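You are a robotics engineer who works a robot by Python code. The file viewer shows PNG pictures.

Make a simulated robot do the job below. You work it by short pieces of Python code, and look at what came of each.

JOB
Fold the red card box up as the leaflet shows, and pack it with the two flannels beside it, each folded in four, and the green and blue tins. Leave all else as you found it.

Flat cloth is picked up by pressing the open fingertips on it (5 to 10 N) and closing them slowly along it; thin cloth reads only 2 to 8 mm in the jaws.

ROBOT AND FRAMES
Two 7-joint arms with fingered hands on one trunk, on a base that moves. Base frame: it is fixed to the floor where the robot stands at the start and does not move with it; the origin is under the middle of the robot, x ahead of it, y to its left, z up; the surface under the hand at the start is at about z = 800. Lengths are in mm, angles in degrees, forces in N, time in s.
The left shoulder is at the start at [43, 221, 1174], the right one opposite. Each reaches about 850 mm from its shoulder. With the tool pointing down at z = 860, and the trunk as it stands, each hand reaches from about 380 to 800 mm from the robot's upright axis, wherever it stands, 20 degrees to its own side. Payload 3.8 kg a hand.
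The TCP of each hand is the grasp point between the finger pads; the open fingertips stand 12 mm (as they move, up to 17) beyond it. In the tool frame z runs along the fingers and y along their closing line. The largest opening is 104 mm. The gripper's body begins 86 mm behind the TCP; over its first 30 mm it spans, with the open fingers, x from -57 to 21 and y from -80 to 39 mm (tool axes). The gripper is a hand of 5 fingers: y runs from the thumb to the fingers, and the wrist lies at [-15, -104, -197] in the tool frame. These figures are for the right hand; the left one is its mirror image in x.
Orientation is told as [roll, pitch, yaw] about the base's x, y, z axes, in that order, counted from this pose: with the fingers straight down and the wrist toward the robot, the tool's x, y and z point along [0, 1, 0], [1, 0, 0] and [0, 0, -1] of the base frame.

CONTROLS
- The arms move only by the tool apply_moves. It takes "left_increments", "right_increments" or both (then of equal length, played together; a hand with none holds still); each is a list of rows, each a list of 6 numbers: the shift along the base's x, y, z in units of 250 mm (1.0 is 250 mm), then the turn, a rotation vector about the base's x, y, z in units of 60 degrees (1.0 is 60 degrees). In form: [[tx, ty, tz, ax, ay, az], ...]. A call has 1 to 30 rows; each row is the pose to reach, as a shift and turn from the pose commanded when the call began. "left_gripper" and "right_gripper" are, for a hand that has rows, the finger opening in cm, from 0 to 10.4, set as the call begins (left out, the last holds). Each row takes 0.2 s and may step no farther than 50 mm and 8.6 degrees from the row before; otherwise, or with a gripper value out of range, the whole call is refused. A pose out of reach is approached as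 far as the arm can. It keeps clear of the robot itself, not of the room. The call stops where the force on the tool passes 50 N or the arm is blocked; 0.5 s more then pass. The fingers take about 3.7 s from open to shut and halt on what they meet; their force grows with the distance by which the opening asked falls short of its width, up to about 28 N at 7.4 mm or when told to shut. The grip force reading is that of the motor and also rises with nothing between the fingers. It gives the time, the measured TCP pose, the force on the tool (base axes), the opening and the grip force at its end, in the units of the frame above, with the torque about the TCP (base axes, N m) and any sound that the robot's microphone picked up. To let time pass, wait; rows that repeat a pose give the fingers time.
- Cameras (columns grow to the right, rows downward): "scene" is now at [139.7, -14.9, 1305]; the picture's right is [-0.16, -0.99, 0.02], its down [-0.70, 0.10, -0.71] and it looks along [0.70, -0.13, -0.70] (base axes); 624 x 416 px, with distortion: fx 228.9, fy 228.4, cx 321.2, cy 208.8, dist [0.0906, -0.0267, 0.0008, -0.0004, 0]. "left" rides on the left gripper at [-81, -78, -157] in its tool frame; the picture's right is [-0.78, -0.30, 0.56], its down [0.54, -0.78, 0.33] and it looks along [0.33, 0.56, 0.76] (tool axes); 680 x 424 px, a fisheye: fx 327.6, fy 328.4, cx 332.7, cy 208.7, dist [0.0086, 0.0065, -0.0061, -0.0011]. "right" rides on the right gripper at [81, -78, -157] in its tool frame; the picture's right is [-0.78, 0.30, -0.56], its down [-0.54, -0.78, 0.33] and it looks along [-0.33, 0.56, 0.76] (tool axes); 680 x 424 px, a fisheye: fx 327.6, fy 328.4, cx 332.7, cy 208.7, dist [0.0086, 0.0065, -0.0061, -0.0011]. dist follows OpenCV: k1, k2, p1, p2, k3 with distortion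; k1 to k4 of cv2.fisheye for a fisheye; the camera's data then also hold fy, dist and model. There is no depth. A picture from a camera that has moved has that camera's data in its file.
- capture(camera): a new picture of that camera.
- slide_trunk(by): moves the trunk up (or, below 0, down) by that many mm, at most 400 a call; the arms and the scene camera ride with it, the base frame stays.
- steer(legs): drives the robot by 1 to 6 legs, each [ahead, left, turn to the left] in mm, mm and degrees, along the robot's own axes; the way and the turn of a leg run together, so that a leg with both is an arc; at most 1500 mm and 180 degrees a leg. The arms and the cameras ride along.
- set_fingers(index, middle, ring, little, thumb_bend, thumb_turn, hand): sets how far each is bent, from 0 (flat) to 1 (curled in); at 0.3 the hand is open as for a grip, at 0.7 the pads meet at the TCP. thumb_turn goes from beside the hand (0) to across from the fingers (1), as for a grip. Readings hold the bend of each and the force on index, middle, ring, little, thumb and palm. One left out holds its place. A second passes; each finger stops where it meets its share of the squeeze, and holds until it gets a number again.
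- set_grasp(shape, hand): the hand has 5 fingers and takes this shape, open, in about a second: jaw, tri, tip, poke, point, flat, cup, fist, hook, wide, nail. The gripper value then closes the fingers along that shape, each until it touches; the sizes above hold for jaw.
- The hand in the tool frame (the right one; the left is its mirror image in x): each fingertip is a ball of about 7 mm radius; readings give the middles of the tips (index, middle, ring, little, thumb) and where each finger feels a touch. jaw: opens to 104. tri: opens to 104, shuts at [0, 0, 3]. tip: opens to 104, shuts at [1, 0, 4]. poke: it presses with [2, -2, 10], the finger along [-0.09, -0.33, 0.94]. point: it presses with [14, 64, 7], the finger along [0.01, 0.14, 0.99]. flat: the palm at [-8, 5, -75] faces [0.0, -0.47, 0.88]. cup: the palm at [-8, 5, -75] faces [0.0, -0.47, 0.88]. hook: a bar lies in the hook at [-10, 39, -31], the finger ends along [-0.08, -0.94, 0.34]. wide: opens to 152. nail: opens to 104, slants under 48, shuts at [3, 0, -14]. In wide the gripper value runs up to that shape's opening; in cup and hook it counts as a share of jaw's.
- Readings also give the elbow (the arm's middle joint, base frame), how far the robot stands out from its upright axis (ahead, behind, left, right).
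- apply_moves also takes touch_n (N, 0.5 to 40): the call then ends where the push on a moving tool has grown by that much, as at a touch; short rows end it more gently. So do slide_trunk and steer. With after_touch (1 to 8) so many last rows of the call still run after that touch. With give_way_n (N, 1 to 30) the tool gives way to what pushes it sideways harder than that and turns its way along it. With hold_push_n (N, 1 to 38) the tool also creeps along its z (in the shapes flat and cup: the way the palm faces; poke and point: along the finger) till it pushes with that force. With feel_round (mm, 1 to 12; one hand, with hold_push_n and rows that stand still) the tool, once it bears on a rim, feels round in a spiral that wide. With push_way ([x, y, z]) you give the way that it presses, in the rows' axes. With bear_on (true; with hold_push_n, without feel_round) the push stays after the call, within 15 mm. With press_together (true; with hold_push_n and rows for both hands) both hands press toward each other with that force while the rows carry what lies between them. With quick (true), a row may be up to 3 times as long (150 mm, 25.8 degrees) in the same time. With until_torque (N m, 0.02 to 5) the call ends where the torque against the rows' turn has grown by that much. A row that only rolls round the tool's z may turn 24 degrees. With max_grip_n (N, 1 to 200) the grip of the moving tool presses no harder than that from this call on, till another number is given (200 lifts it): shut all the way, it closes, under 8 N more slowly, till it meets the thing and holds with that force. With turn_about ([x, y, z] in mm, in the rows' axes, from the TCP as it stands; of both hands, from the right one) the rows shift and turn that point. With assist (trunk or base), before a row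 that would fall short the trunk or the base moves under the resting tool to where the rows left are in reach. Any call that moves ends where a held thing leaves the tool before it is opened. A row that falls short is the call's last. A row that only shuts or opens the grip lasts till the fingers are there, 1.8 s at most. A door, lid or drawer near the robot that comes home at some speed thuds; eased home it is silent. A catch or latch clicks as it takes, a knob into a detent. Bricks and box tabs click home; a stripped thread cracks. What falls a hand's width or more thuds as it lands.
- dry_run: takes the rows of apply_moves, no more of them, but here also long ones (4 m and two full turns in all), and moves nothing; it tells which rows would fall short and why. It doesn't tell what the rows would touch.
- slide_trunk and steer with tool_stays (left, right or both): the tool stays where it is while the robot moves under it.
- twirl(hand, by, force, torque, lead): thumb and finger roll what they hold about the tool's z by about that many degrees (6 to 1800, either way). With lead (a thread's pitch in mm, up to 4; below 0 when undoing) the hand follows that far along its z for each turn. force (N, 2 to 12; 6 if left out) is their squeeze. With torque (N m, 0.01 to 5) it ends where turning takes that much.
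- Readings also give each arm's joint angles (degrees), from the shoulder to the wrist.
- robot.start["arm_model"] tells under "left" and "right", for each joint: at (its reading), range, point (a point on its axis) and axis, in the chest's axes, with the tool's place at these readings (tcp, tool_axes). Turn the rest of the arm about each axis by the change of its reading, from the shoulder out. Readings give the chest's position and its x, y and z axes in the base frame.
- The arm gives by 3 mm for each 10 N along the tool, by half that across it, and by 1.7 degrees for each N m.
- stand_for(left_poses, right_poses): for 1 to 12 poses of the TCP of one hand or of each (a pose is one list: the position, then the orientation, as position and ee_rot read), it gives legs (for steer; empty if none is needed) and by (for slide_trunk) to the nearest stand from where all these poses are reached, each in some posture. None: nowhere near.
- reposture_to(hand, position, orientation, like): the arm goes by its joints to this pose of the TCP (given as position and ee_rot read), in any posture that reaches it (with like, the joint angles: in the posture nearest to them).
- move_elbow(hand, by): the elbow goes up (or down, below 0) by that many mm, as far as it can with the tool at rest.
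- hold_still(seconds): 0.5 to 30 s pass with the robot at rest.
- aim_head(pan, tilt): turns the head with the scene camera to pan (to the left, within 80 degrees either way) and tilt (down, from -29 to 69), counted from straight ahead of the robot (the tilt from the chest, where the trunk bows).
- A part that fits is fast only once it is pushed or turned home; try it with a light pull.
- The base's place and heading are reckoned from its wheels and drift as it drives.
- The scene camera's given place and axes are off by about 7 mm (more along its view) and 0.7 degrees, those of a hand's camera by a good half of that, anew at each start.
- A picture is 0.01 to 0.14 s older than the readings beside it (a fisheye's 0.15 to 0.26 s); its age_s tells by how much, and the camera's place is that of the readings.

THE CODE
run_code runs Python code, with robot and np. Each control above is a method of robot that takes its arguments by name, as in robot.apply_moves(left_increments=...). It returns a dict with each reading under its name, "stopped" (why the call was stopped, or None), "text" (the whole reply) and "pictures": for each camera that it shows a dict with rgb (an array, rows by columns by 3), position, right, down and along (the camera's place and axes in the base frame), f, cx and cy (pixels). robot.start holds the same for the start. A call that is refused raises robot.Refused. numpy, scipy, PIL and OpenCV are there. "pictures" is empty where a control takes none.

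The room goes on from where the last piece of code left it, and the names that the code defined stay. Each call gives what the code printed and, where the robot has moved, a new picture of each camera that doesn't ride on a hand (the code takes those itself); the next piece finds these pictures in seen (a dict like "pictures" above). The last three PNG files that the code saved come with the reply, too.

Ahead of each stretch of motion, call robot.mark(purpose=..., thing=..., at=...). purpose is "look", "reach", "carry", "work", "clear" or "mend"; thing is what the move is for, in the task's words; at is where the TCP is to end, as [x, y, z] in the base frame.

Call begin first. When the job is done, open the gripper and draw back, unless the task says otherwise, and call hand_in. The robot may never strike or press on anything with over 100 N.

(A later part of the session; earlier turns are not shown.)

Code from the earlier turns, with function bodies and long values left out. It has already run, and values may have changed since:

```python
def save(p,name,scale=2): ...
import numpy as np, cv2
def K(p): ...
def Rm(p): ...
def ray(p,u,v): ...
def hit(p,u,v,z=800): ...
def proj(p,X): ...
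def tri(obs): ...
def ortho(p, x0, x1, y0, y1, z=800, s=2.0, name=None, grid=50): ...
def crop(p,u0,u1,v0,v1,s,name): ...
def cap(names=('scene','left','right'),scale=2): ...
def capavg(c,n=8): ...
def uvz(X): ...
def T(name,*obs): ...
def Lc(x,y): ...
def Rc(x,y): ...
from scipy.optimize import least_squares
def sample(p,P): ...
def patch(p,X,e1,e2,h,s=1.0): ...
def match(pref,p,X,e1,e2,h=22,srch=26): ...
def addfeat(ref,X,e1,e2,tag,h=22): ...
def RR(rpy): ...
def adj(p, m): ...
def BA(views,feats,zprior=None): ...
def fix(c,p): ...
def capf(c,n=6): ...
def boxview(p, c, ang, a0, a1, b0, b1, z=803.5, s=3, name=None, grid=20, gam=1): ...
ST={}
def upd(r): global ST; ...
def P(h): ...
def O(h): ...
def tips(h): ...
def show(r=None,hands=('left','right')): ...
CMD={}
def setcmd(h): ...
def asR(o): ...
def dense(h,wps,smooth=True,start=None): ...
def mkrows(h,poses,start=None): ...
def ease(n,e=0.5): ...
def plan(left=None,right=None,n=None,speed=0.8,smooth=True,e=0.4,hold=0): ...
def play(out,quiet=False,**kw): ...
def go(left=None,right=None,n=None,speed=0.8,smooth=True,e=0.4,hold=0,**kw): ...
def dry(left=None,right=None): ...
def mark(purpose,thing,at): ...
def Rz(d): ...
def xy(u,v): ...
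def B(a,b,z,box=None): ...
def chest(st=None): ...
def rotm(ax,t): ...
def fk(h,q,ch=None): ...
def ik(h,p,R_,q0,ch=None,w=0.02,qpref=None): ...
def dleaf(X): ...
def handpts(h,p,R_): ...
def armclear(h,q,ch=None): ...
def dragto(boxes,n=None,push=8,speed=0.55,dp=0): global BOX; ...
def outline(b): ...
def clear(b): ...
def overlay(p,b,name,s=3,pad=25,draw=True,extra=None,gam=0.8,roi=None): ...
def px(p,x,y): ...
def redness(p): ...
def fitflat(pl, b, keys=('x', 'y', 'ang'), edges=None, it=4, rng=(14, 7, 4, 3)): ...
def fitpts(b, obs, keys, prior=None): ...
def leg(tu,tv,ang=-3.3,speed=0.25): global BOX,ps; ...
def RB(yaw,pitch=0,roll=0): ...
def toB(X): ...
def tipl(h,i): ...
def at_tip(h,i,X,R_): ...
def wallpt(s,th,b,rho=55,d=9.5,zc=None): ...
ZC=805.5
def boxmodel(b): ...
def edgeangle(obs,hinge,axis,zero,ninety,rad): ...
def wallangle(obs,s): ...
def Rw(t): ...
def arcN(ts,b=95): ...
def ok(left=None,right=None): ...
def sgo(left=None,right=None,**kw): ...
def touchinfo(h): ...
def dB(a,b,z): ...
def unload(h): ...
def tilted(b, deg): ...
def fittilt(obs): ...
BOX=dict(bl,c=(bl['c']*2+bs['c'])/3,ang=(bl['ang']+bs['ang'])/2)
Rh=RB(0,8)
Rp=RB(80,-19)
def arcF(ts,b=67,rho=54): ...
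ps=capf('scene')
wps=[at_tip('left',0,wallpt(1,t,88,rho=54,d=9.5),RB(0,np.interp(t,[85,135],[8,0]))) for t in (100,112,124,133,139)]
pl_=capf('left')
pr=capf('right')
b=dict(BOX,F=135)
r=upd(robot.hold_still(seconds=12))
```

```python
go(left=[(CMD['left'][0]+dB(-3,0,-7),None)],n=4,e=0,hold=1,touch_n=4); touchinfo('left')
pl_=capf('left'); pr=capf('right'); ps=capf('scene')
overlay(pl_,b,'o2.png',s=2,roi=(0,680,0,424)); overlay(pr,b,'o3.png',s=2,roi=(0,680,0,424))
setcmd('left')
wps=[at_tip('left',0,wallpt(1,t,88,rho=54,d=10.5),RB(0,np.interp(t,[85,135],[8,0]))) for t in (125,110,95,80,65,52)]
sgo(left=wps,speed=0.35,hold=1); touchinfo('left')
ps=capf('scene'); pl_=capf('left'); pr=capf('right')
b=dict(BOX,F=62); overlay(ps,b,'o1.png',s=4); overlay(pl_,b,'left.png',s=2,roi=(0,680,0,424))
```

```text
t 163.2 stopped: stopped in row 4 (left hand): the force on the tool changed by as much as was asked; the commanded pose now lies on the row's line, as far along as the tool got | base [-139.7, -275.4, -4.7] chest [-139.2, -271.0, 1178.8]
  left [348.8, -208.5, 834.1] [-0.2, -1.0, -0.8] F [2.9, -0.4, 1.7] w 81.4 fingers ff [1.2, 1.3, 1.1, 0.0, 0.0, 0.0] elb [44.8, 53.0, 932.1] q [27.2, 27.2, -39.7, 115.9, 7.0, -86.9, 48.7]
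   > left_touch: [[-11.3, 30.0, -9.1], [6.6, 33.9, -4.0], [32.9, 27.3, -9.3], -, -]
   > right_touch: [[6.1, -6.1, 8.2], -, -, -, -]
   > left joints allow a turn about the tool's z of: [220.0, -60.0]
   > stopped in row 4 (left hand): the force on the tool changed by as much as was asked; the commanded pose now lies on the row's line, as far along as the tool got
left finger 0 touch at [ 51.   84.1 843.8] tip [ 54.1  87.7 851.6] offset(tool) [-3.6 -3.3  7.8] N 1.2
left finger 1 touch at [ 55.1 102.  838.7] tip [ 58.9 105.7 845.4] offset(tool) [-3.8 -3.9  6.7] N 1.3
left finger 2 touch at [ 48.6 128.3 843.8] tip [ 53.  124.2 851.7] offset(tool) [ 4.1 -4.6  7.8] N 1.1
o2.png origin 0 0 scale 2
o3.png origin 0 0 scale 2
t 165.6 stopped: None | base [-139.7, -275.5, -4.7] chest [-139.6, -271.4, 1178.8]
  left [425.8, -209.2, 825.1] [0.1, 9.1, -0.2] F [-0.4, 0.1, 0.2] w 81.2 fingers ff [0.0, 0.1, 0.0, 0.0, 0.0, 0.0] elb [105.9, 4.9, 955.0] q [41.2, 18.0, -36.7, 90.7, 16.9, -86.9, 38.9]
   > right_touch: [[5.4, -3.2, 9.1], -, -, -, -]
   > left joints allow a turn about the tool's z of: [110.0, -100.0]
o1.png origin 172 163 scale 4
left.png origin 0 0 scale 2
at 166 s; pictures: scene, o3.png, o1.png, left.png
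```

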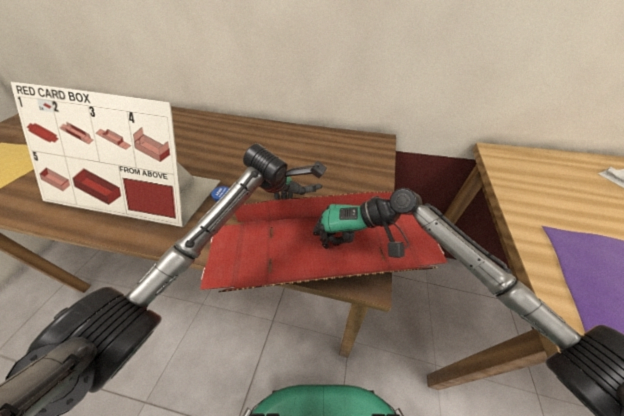

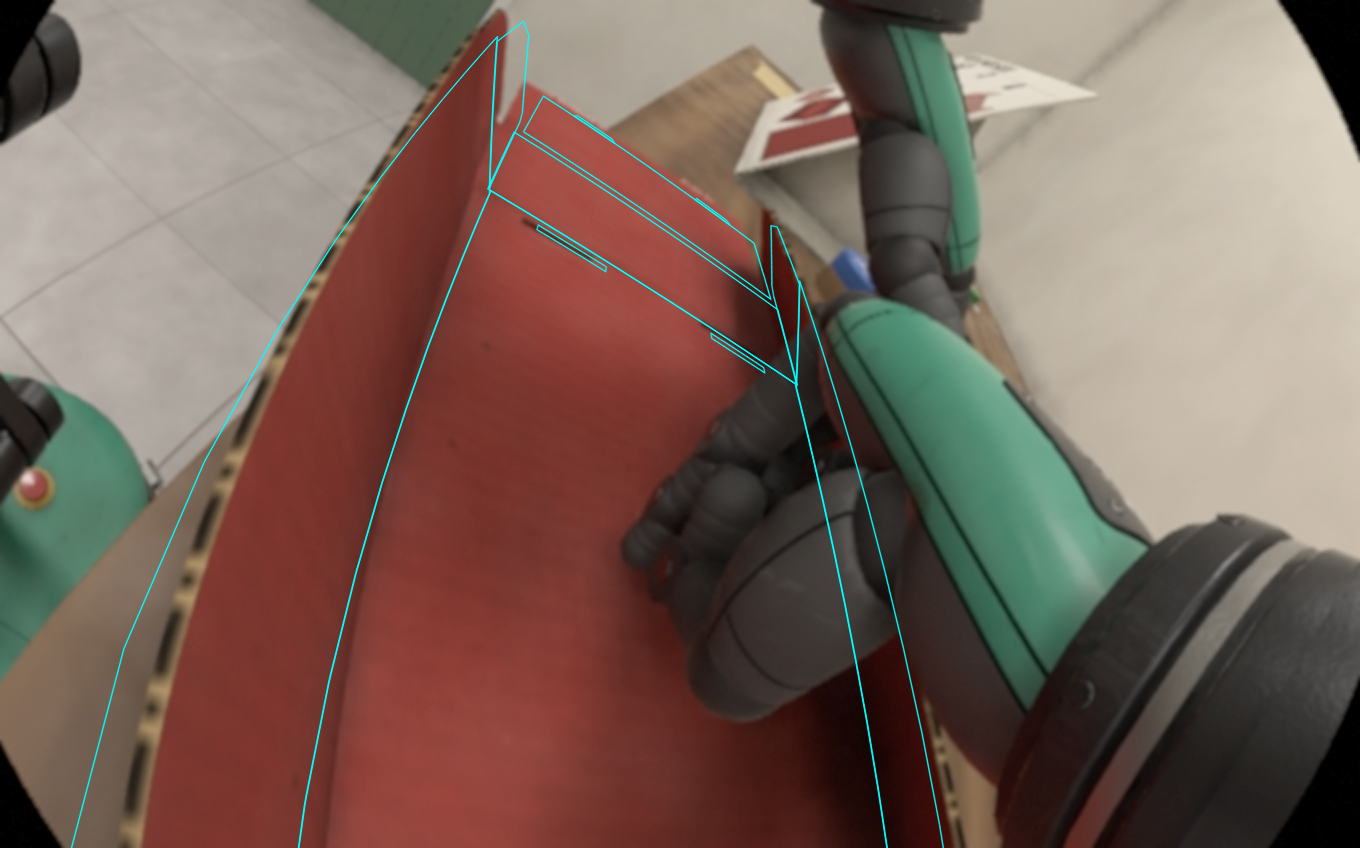

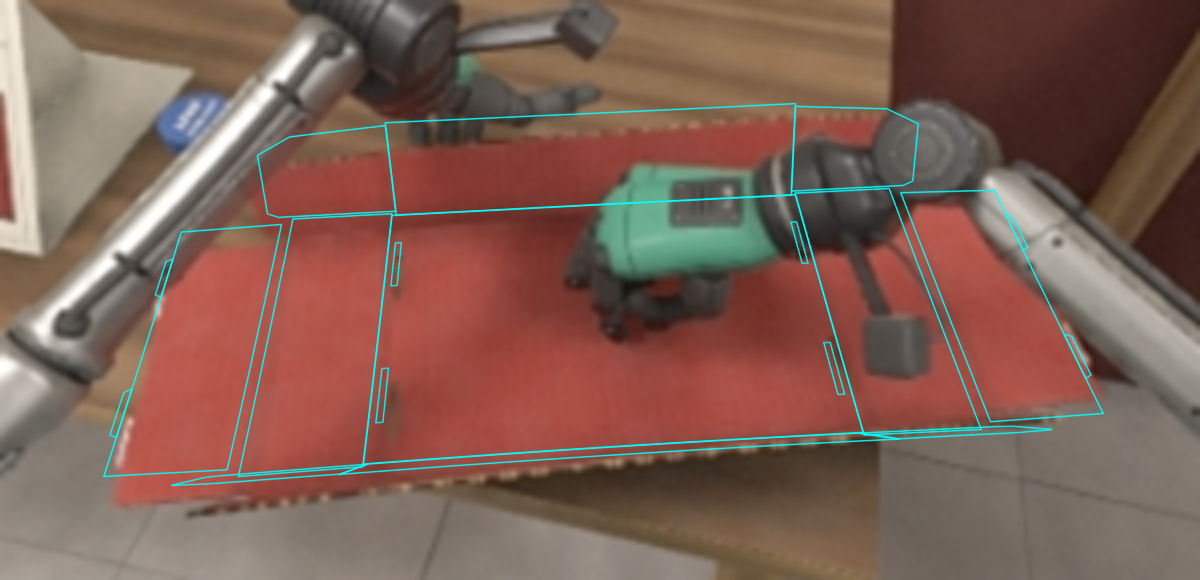

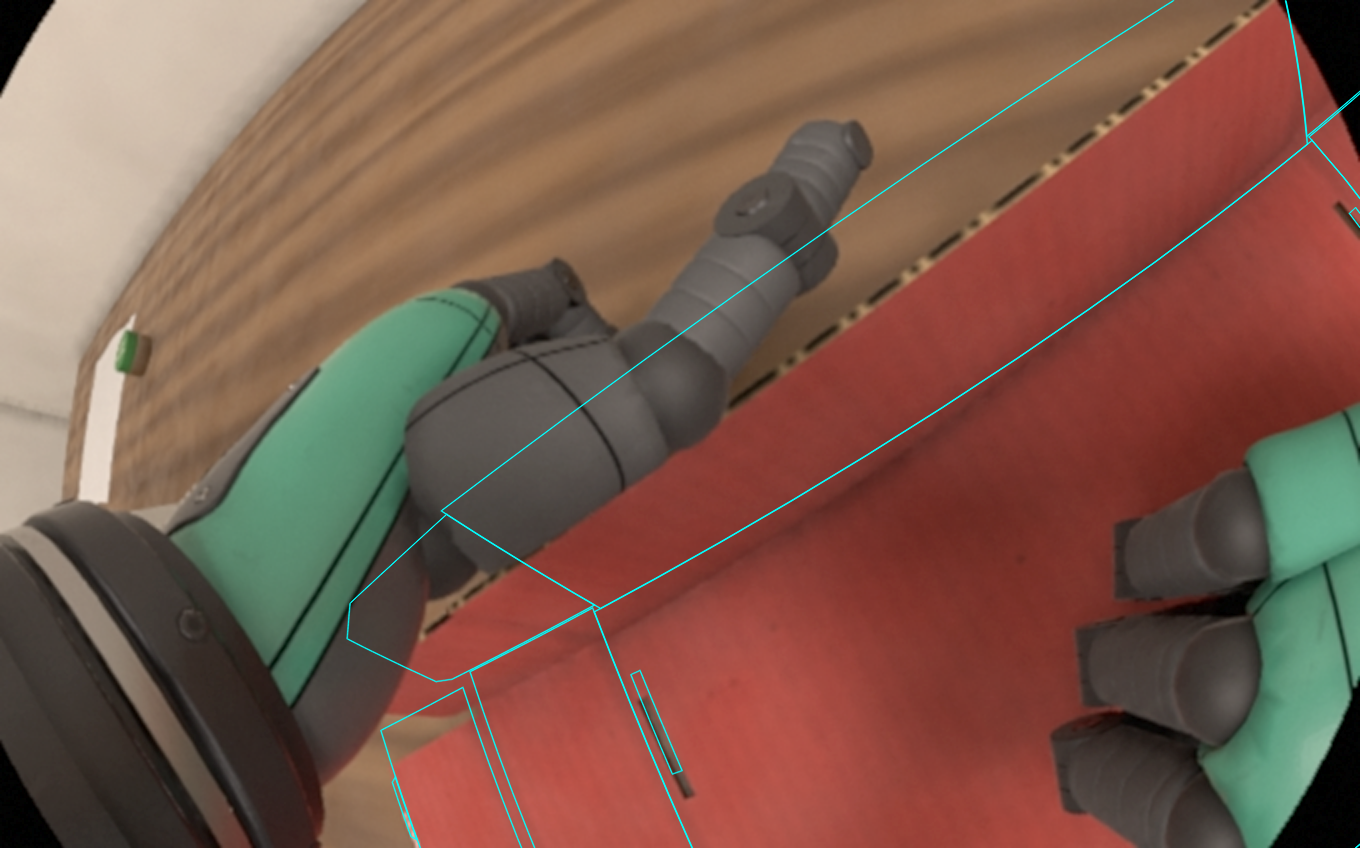

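```python
def linedist(p,A,B_,u,v):
    pts=A+np.linspace(-0.3,1.3,60)[:,None]*(B_-A); uv=proj(p,pts); d=uv-[u,v]; i=int(np.clip(np.argmin((d**2).sum(1)),1,58))
    t=uv[i+1]-uv[i-1]; t/=np.linalg.norm(t); return t[0]*d[i,1]-t[1]*d[i,0]
def fitbox(b,pts=(),lines=(),keys=('x','y','ang'),percam=2.0):
    cams_=sorted({o[1][0]['cam'] for o in list(pts)+list(lines)})
    def mk(x):
        bb=dict(b); bb['c']=np.array(b['c'],float)
        for k,v in zip(keys,x):
            if k=='x': bb['c'][0]=v
            elif k=='y': bb['c'][1]=v
            else: bb[k]=v
        return bb
    x0=np.array([b['c'][0] if k=='x' else b['c'][1] if k=='y' else b.get(k,ZC if k=='z' else 0.) for k in keys]+[0]*3*len(cams_),float); nk=len(keys)
    def f(x):
        M=boxmodel(mk(x)); off={c:x[nk+3*i:nk+3*i+3] for i,c in enumerate(cams_)}; r=[]
        for (n,i),(p,u,v) in pts: r+=list(proj(p,M[n][i]+off[p['cam']])[0]-[u,v])
        for (n,i,j),(p,u,v) in lines: r.append(linedist(p,M[n][i]+off[p['cam']],M[n][j]+off[p['cam']],u,v))
        return np.concatenate([r,(x[:nk]-x0[:nk])*0.01,x[nk:]/percam])
    s=least_squares(f,x0,x_scale=1.0,diff_step=None); n=len(s.fun)-len(x0)
    print({k:round(float(v),1) for k,v in zip(keys,s.x)},'off',{c:np.round(s.x[nk+3*i:nk+3*i+3],1).tolist() for i,c in enumerate(cams_)},'res',np.round(s.fun[:n],1)); return mk(s.x)
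BOX=fitbox(dict(BOX,F=70),pts=[(('IL',2),px(ps,113,505)),(('slotL-1',1),px(ps,392,440)),(('slotL1',0),px(pl_,691,795)),(('slotL1',1),px(pl_,646,700)),(('slotR1',1),px(pl_,1337,204)),(('IR',2),px(ps,1106,402))],
 lines=[(('F',1,2),px(pl_,950,241)),(('F',1,2),px(pl_,1200,52)),(('F',1,2),px(pl_,760,385)),(('F',1,2),px(ps,600,130)),(('N',1,2),px(ps,500,480)),(('N',1,2),px(ps,900,436))],keys=('x','y','ang','F','N'))
overlay(ps,BOX,'o1.png',s=4); overlay(pl_,BOX,'left.png',s=2,roi=(0,680,0,424)); overlay(pr,BOX,'o3.png',s=2,roi=(0,680,0,424))
print([uvz(x) for x in boxmodel(BOX)['floor']])
```

```text
{'x': 323.8, 'y': -306.2, 'ang': 2.5, 'F': 80.2, 'N': 59.9} off {'left': [0.6, 1.0, 0.4], 'scene': [-0.6, -1.0, -1.2]} res [-0.9  0.6  0.3 -0.4  0.5  0.6 -0.4 -1.   0.2  0.3  0.1 -1.3  0.6 -0.1 -0.6  0.3 -0.1  0.1]
o1.png origin 173 165 scale 4
left.png origin 0 0 scale 2
o3.png origin 0 0 scale 2
[array([438.1, -30.2, 805.5]), array([ 535. , -301.4,  805.5]), array([ 361.7, -363.4,  805.5]), array([264.8, -92.2, 805.5])]
at 166 s; pictures: o1.png, left.png, o3.png
```

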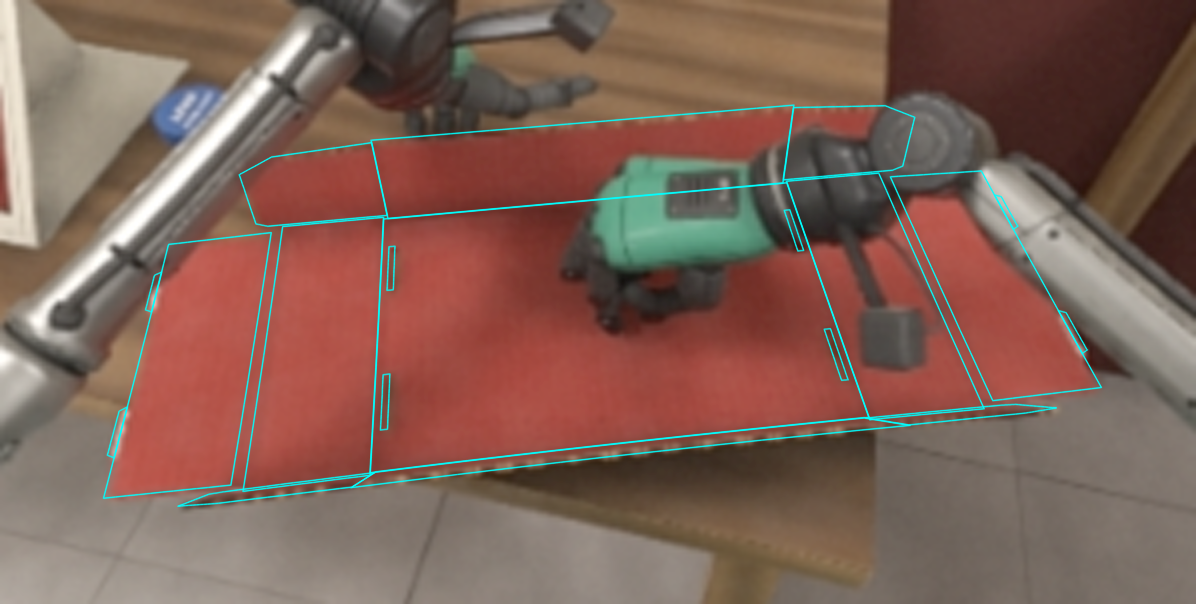

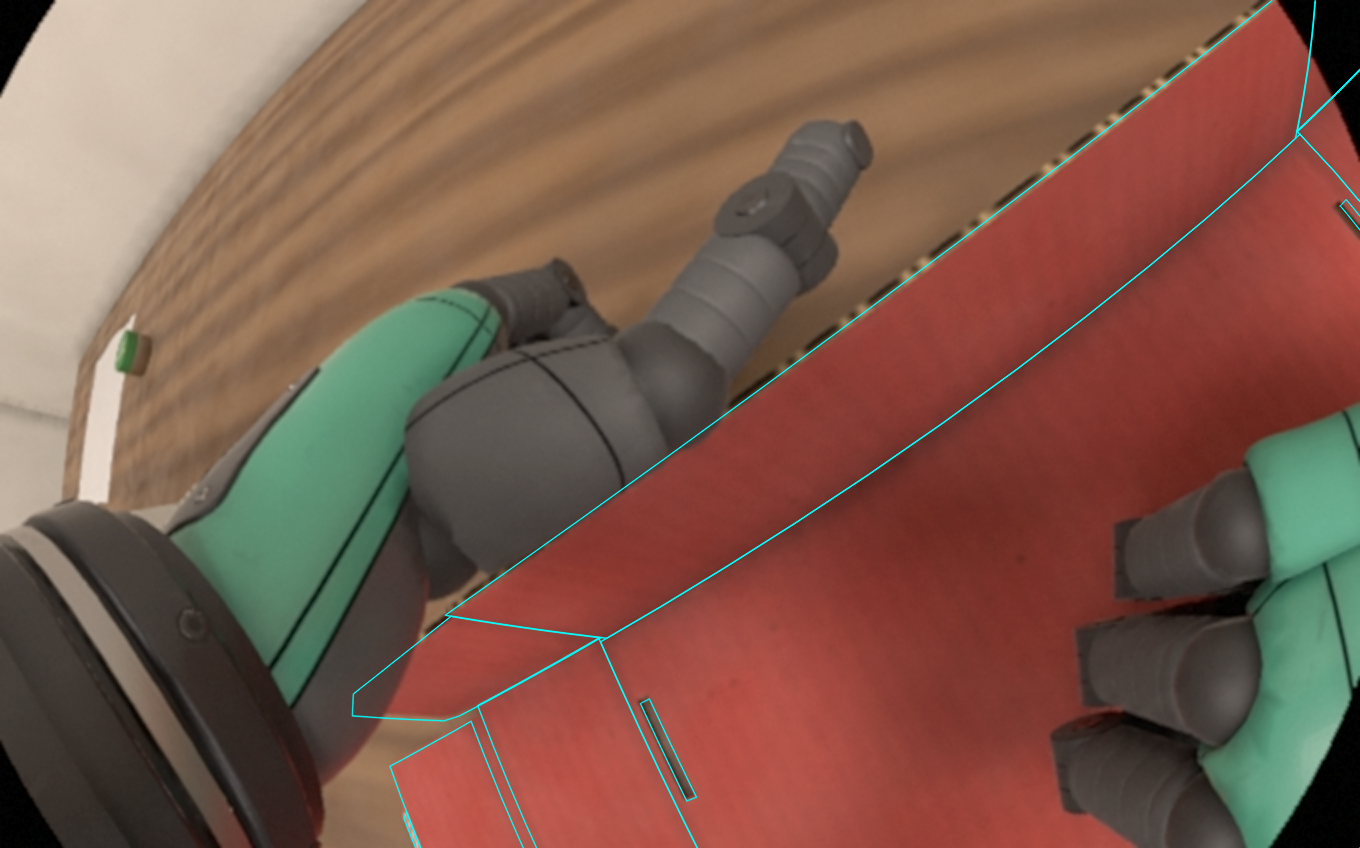

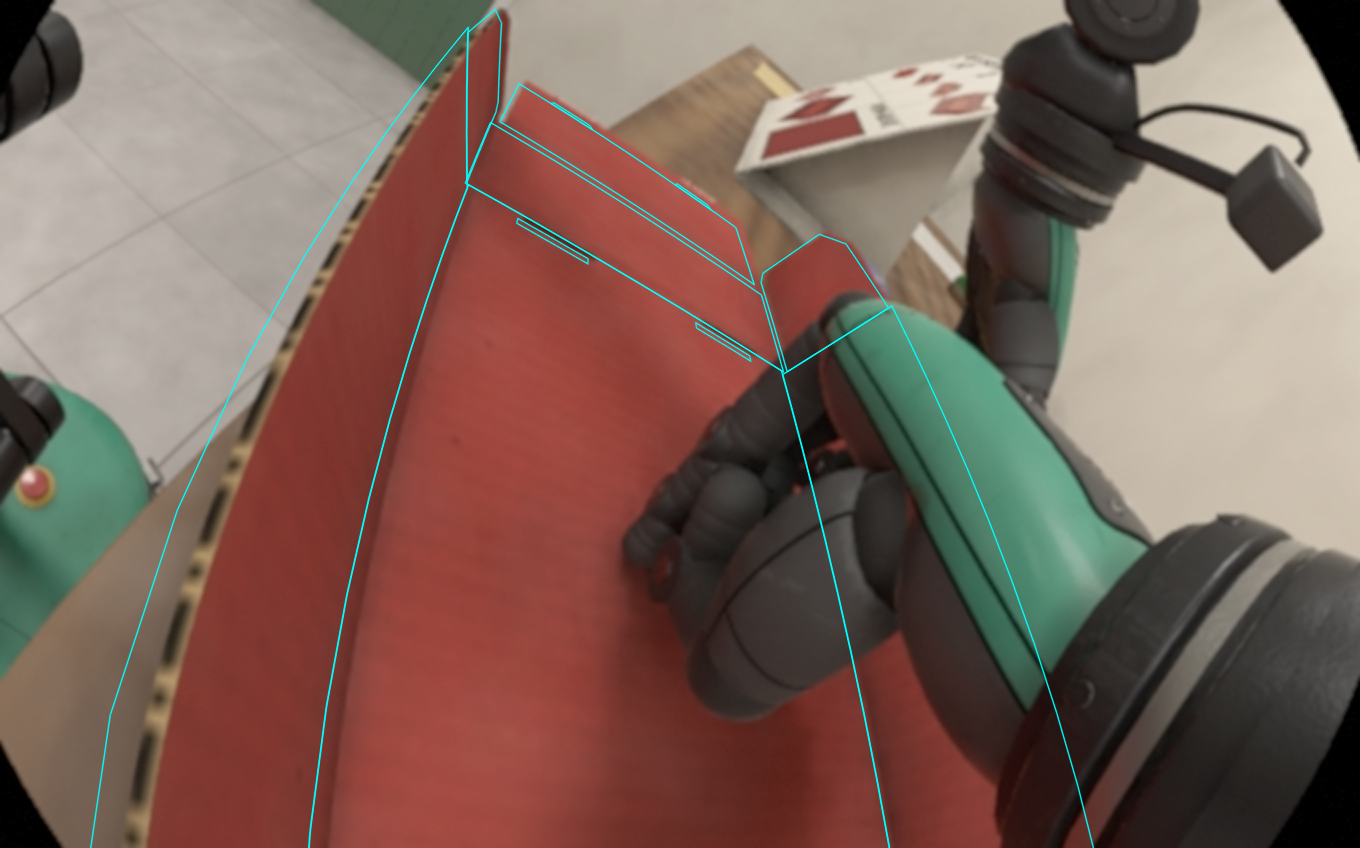

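```python
mark('reach','near long wall of the box',B(-140,85,865))
unload('right'); setcmd('left')
Rp=RB(80,-24)
sgo(left=[(P('left')+dB(8,3,45),None),(B(90,110,915),RB(-10,0))],right=[(P('right')+[0,0,6],None),at_tip('right',0,B(12,-12,822),Rp)],speed=0.6,quiet=True)
go(right=[at_tip('right',0,B(12,-12,810),Rp)],n=2,hold=3,hold_push_n=18,push_way=[0,0,-1],bear_on=True); touchinfo('right')
r=upd(robot.set_grasp(shape='poke',hand='left')); print(ST['left_fingertips'])
Rl=RB(-20,-10)
sgo(left=[at_tip('left',0,B(-100,85,905),Rl),at_tip('left',0,B(-146,85,885),Rl),at_tip('left',0,B(-146,85,853),Rl)],speed=0.7)
ps=capf('scene'); pl_=capf('left'); pr=capf('right')
overlay(ps,BOX,'o1.png',s=4); overlay(pl_,BOX,'left.png',s=2,roi=(0,680,0,424))
```

```text
t 169.1 stopped: None | base [-139.6, -275.4, -4.7] chest [-138.4, -271.2, 1179.0]
  right [338.8, -319.6, 817.0] [0.1, -24.0, 82.4] F [-0.1, 0.7, 18.4] w 0.0 poke ff [19.5, 0.1, 0.1, 0.1, 0.1, 0.0] elb [26.1, -615.8, 947.1] q [34.6, 25.4, -35.3, 84.9, 90.5, -65.5, -68.1]
   > left_mean force: [-0.27, 0.05, 0.19]
   > right_mean force: [-1.36, -1.12, 21.02]
   > right_touch: [[3.5, 6.0, 11.2], -, -, -, -]
   > right joints allow a turn about the tool's z of: [150.0, -120.0]
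right finger 0 touch at [ 12.7  -3.5 809.2] tip [ 13.9  -8.8 815.2] offset(tool) [2.1 2.2 7.5] N 19.5
[[-2.2, 6.5, 4.3], [8.8, -4.4, -41.1], [25.0, -7.2, -51.5], [39.1, -8.9, -57.3], [-11.3, 1.3, -39.4]]
DRY left hand would fall short: row 1, 2, 3 (row 1: joint 4 at its end (1 is at the shoulder); short by 36.0 mm and 3.0 degrees; the last pose is in reach with the trunk moved by 50.0 mm; with assist the robot looks for a place from which the rows are in reach)
left fingertips at the last pose, as now bent (base frame): [[174.0, -227.0, 852.0], [160.0, -212.0, 896.0], [160.0, -195.0, 906.0], [162.0, -181.0, 911.0], [160.0, -231.0, 895.0]]
Traceback (most recent call last):
  File "code65", line 9, in <module>
    sgo(left=[at_tip('left',0,B(-100,85,905),Rl),at_tip('left',0,B(-146,85,885),Rl),at_tip('left',0,B(-146,85,853),Rl)],speed=0.7)
    ~~~^^^^^^^^^^^^^^^^^^^^^^^^^^^^^^^^^^^^^^^^^^^^^^^^^^^^^^^^^^^^^^^^^^^^^^^^^^^^^^^^^^^^^^^^^^^^^^^^^^^^^^^^^^^^^^^^^^^^^^^^^^^
  File "code44", line 15, in sgo
    assert ok(left,right),'dry run failed'
           ~~^^^^^^^^^^^^
AssertionError: dry run failed
at 171 s; pictures: scene
```

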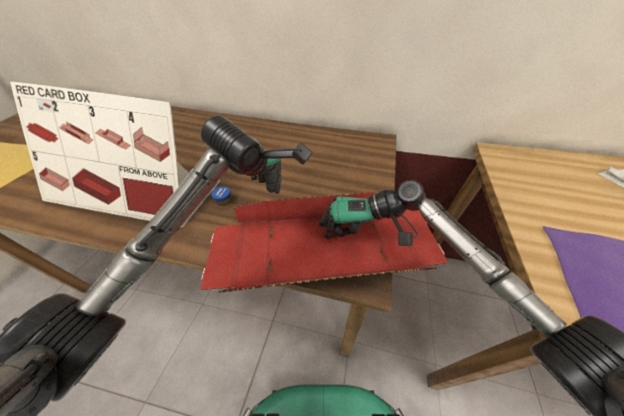

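```python
Rl=RB(-80,-10)
wl=[at_tip('left',0,B(-60,95,905),RB(-60,-8)),at_tip('left',0,B(-140,85,888),Rl),at_tip('left',0,B(-143,85,853),Rl)]
sgo(left=wl,speed=0.7)
ps=capf('scene'); pl_=capf('left'); pr=capf('right')
overlay(ps,BOX,'o1.png',s=4); overlay(pl_,BOX,'left.png',s=2,roi=(0,680,0,424))
```

```text
t 174.5 stopped: None | base [-139.6, -275.4, -4.7] chest [-137.7, -270.4, 1179.0]
  left [178.3, -220.2, 855.9] [0.0, -10.0, -77.3] F [0.0, 0.2, 0.3] w 0.0 poke ff [0.0, 0.0, 0.1, 0.0, 0.0, 0.1] elb [-40.0, 171.9, 991.0] q [4.9, 53.7, -25.0, 137.1, 66.0, -57.4, -25.9]
   > right_touch: [[6.4, 2.1, 8.5], -, -, -, -]
   > left joints allow a turn about the tool's z of: [200.0, -20.0]
o1.png origin 173 165 scale 4
left.png origin 0 0 scale 2
at 174 s; pictures: scene, o1.png, left.png
```

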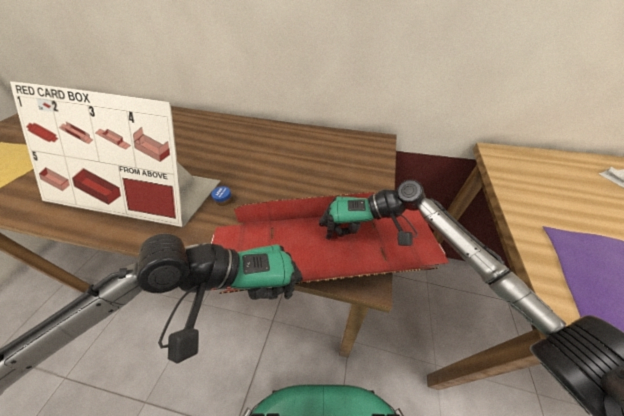

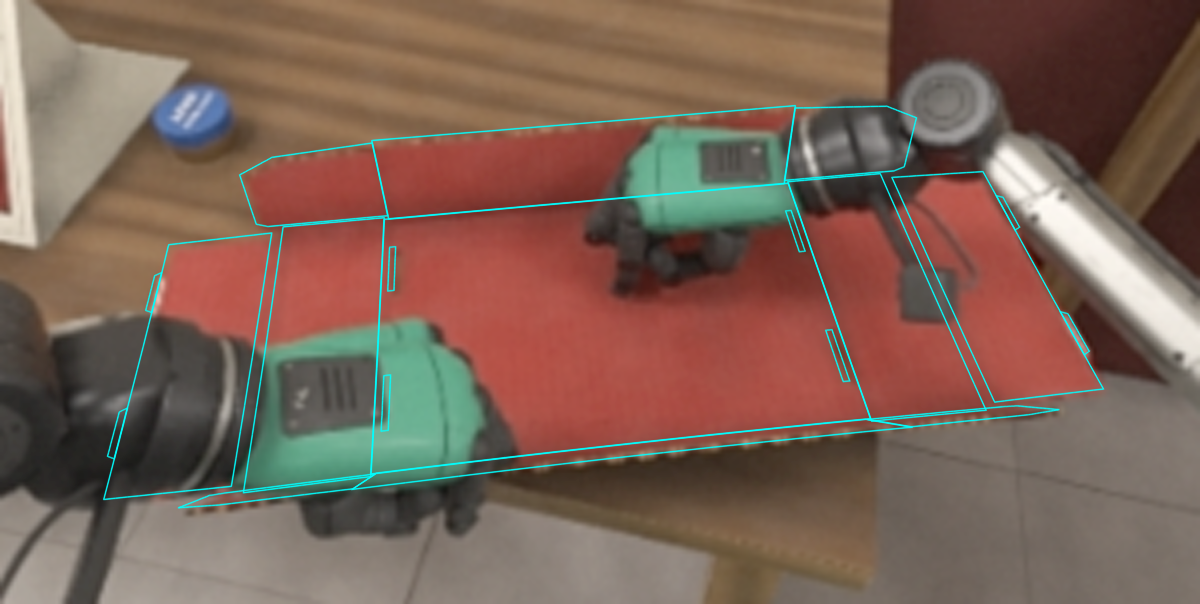

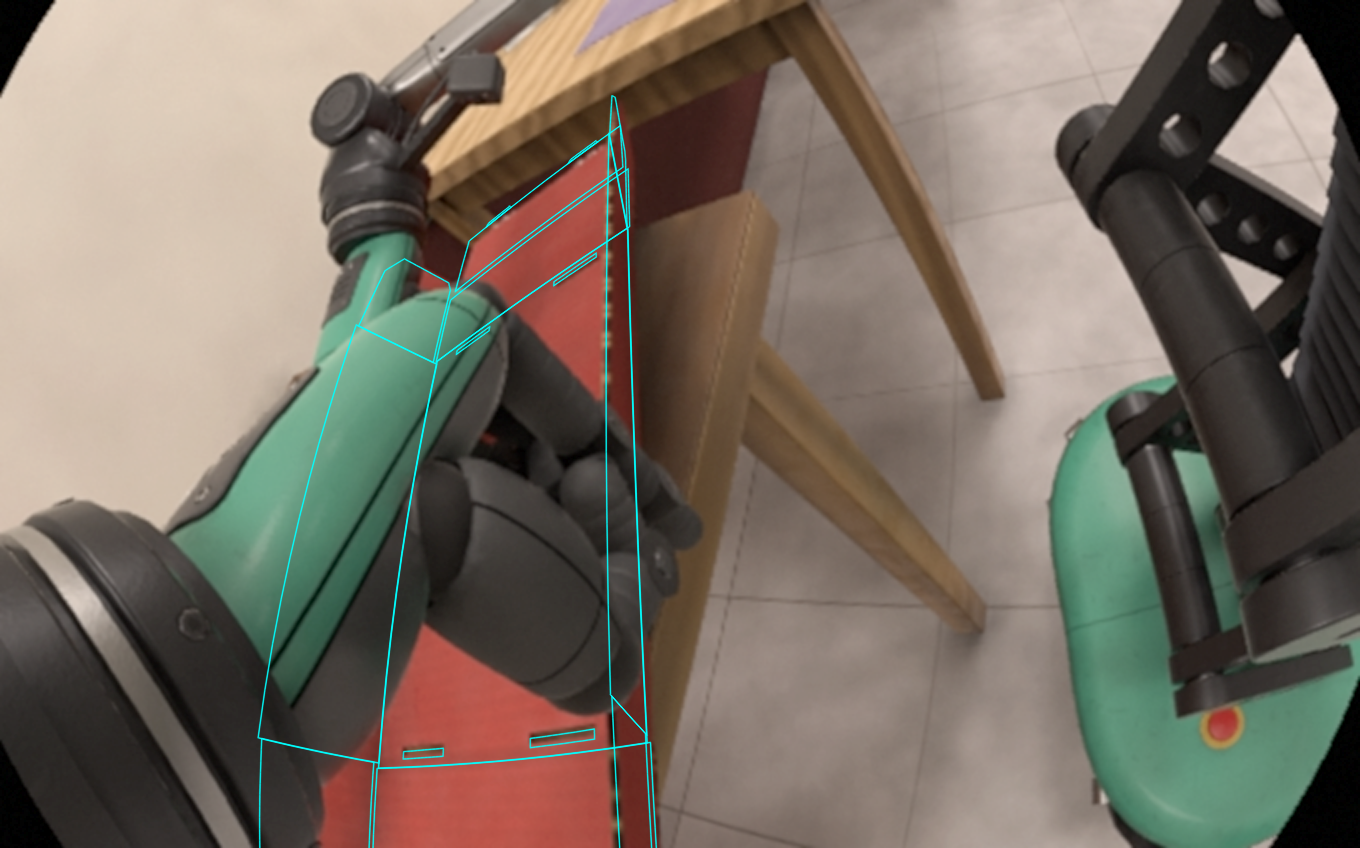

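```python
mark('work','near long wall of the box',wallpt(-1,135,92))
def arcNp(ts,b=92,d=9.5): return [at_tip('left',0,wallpt(-1,t,b,rho=54,d=d),Rl) for t in ts]
sgo(left=[at_tip('left',0,B(-124,90,857),Rl)]+arcNp([90,105,118,128]),speed=0.3,quiet=True); touchinfo('left')
go(left=arcNp([134,140,146]),n=5,e=0,touch_n=4); touchinfo('left')
ps=capf('scene'); pl_=capf('left'); pr=capf('right')
b=dict(BOX,N=135); overlay(pr,b,'o3.png',s=2,roi=(0,680,0,424)); overlay(pl_,b,'left.png',s=2,roi=(0,680,0,424))
```

```text
left finger 0 touch at [-61.8  88.8 848.8] tip [-67.2  90.7 855.9] offset(tool) [5.  1.5 7.5] N 3.3
t 177.6 stopped: stopped in row 5 (left hand): the force on the tool changed by as much as was asked; the commanded pose now lies on the row's line, as far along as the tool got | base [-139.7, -275.4, -4.7] chest [-138.9, -271.0, 1178.9]
  left [262.4, -216.9, 853.8] [-0.1, -10.1, -77.4] F [-3.4, 0.2, 2.2] w 0.0 poke ff [3.5, 0.0, 0.0, 0.0, 0.0, 0.0] elb [9.9, 139.1, 972.9] q [19.6, 45.9, -28.3, 120.4, 73.3, -63.2, -34.3]
   > left_touch: [[3.1, 3.1, 10.2], -, -, -, -]
   > right_touch: [[4.0, 2.3, 9.2], -, -, -, -]
   > left joints allow a turn about the tool's z of: [170.0, -130.0]
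   > stopped in row 5 (left hand): the force on the tool changed by as much as was asked; the commanded pose now lies on the row's line, as far along as the tool got
left finger 0 touch at [-53.6  87.7 844.3] tip [-59.4  90.7 850.9] offset(tool) [5.2 2.8 7.2] N 3.5
o3.png origin 0 0 scale 2
left.png origin 0 0 scale 2
at 178 s; pictures: scene, o3.png, left.png
```

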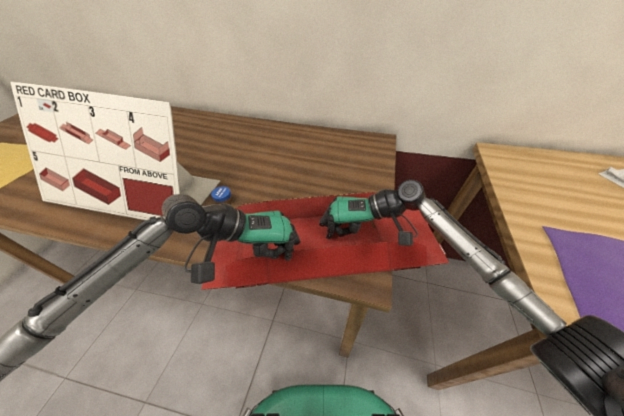

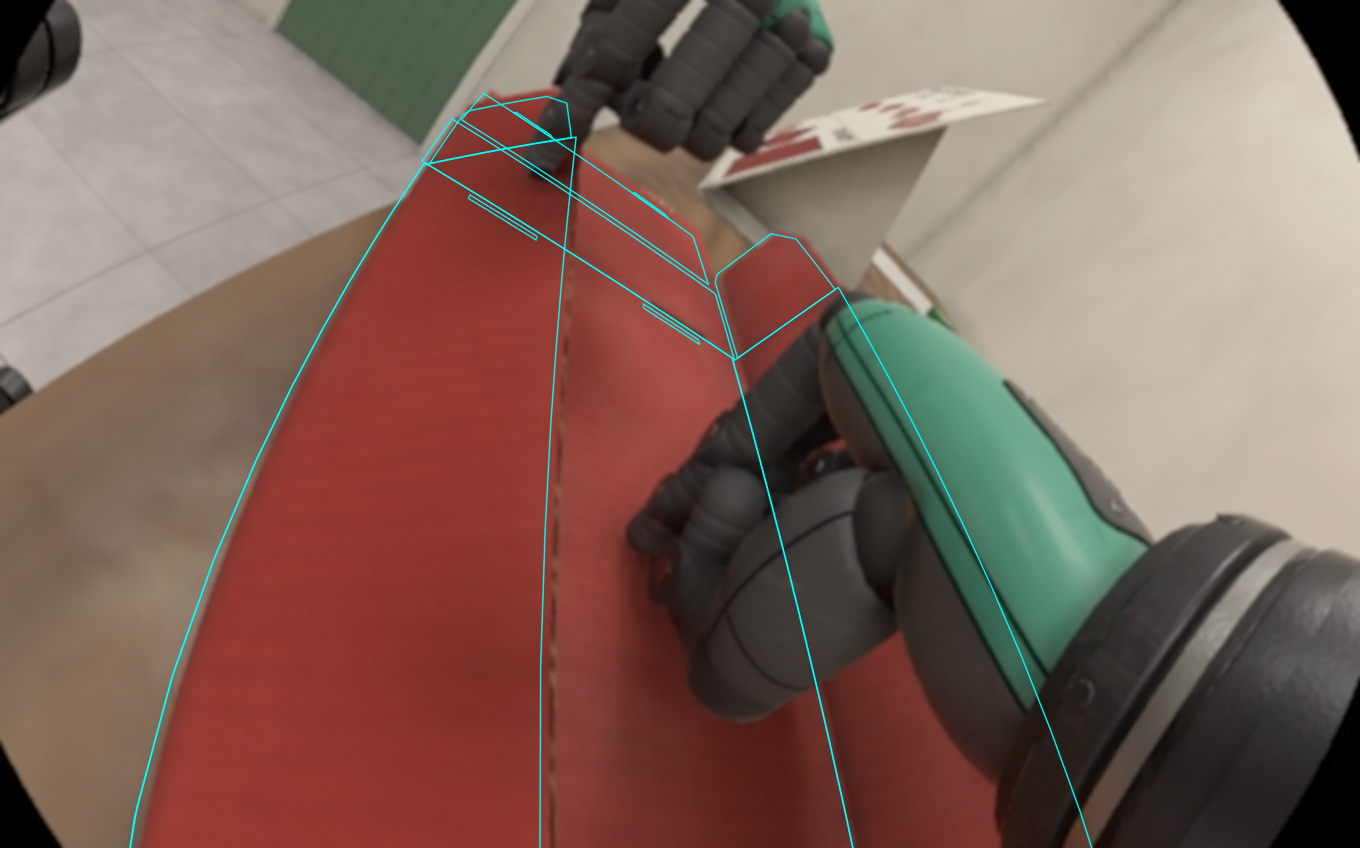

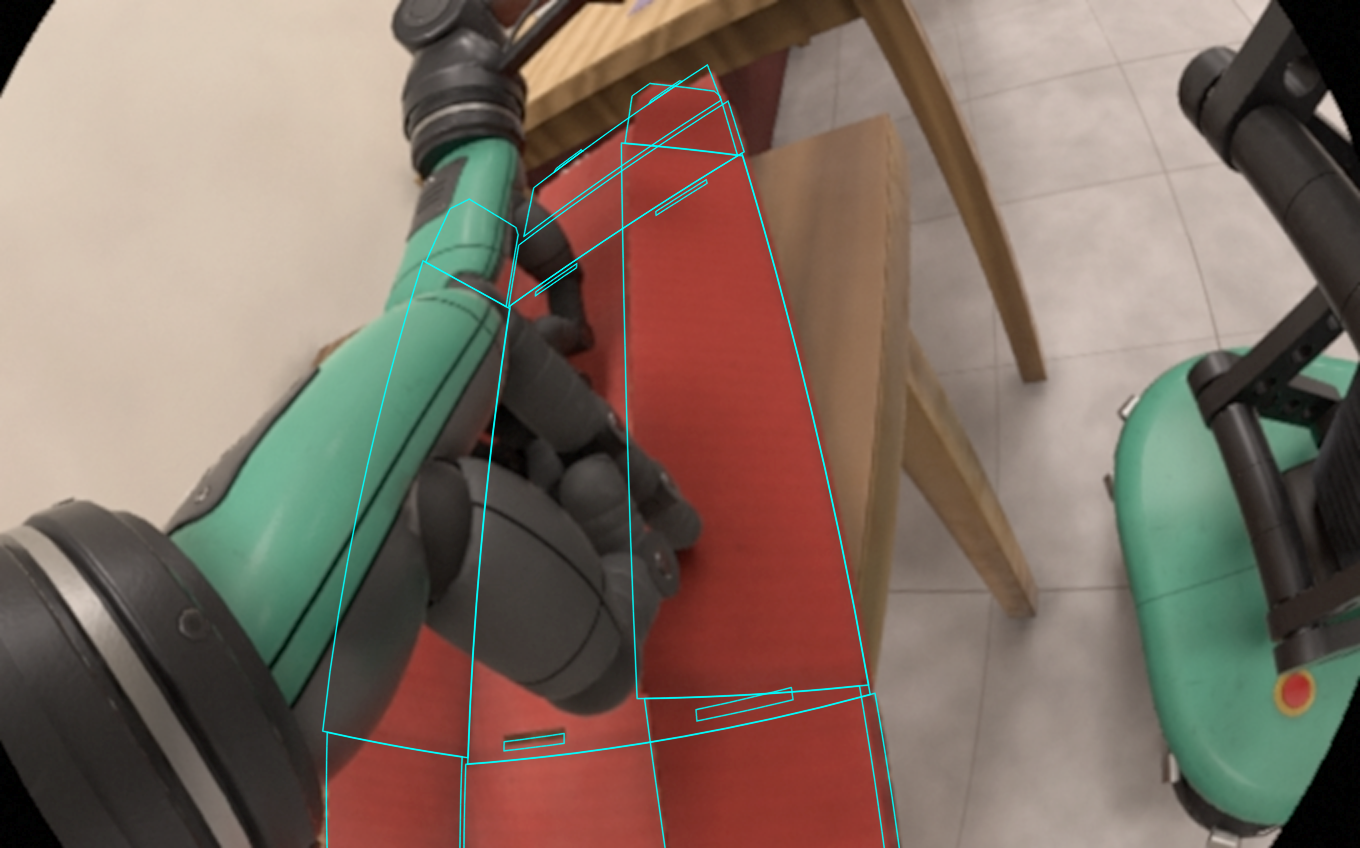

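```python
def meanF(h):
    for l in ST['text'].split('\n'):
        if l.startswith(h+'_mean force'): return np.array(eval(l.split(':')[1]))
for s_ in (5,10,15):
    r=upd(robot.hold_still(seconds=s_)); print(r['clock'],meanF('left'),np.linalg.norm(meanF('left')).round(2),ST['left_finger forces'][0])
setcmd('left')
sgo(left=arcNp([120,105,90],d=10.5)+[at_tip('left',0,B(-130,100,858),Rl)],speed=0.3,hold=1); touchinfo('left')
ps=capf('scene'); pl_=capf('left'); pr=capf('right')
b=dict(BOX,N=82); overlay(ps,b,'o1.png',s=4); overlay(pr,b,'o3.png',s=2,roi=(0,680,0,424)); overlay(pl_,b,'left.png',s=2,roi=(0,680,0,424))
```

```text
182.6 [-2.81  0.54  2.4 ] 3.73 2.8
192.6 [-2.5   0.49  2.4 ] 3.5 3.4
207.6 [-2.59  0.22  1.96] 3.26 2.6
t 208.9 stopped: None | base [-139.7, -275.5, -4.7] chest [-138.4, -271.3, 1178.8]
  left [195.9, -218.7, 857.7] [0.1, -10.1, -77.4] F [-0.1, 0.1, -0.1] w 0.0 poke ff [0.0, 0.0, 0.1, 0.0, 0.0, 0.0] elb [-28.9, 168.1, 990.0] q [8.5, 53.0, -25.8, 134.0, 68.7, -58.2, -27.6]
   > right_touch: [[4.5, 6.3, 9.9], -, -, -, -]
   > left joints allow a turn about the tool's z of: [190.0, -30.0]
o1.png origin 173 165 scale 4
o3.png origin 0 0 scale 2
left.png origin 0 0 scale 2
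at 209 s; pictures: scene, o1.png, o3.png, left.png
```

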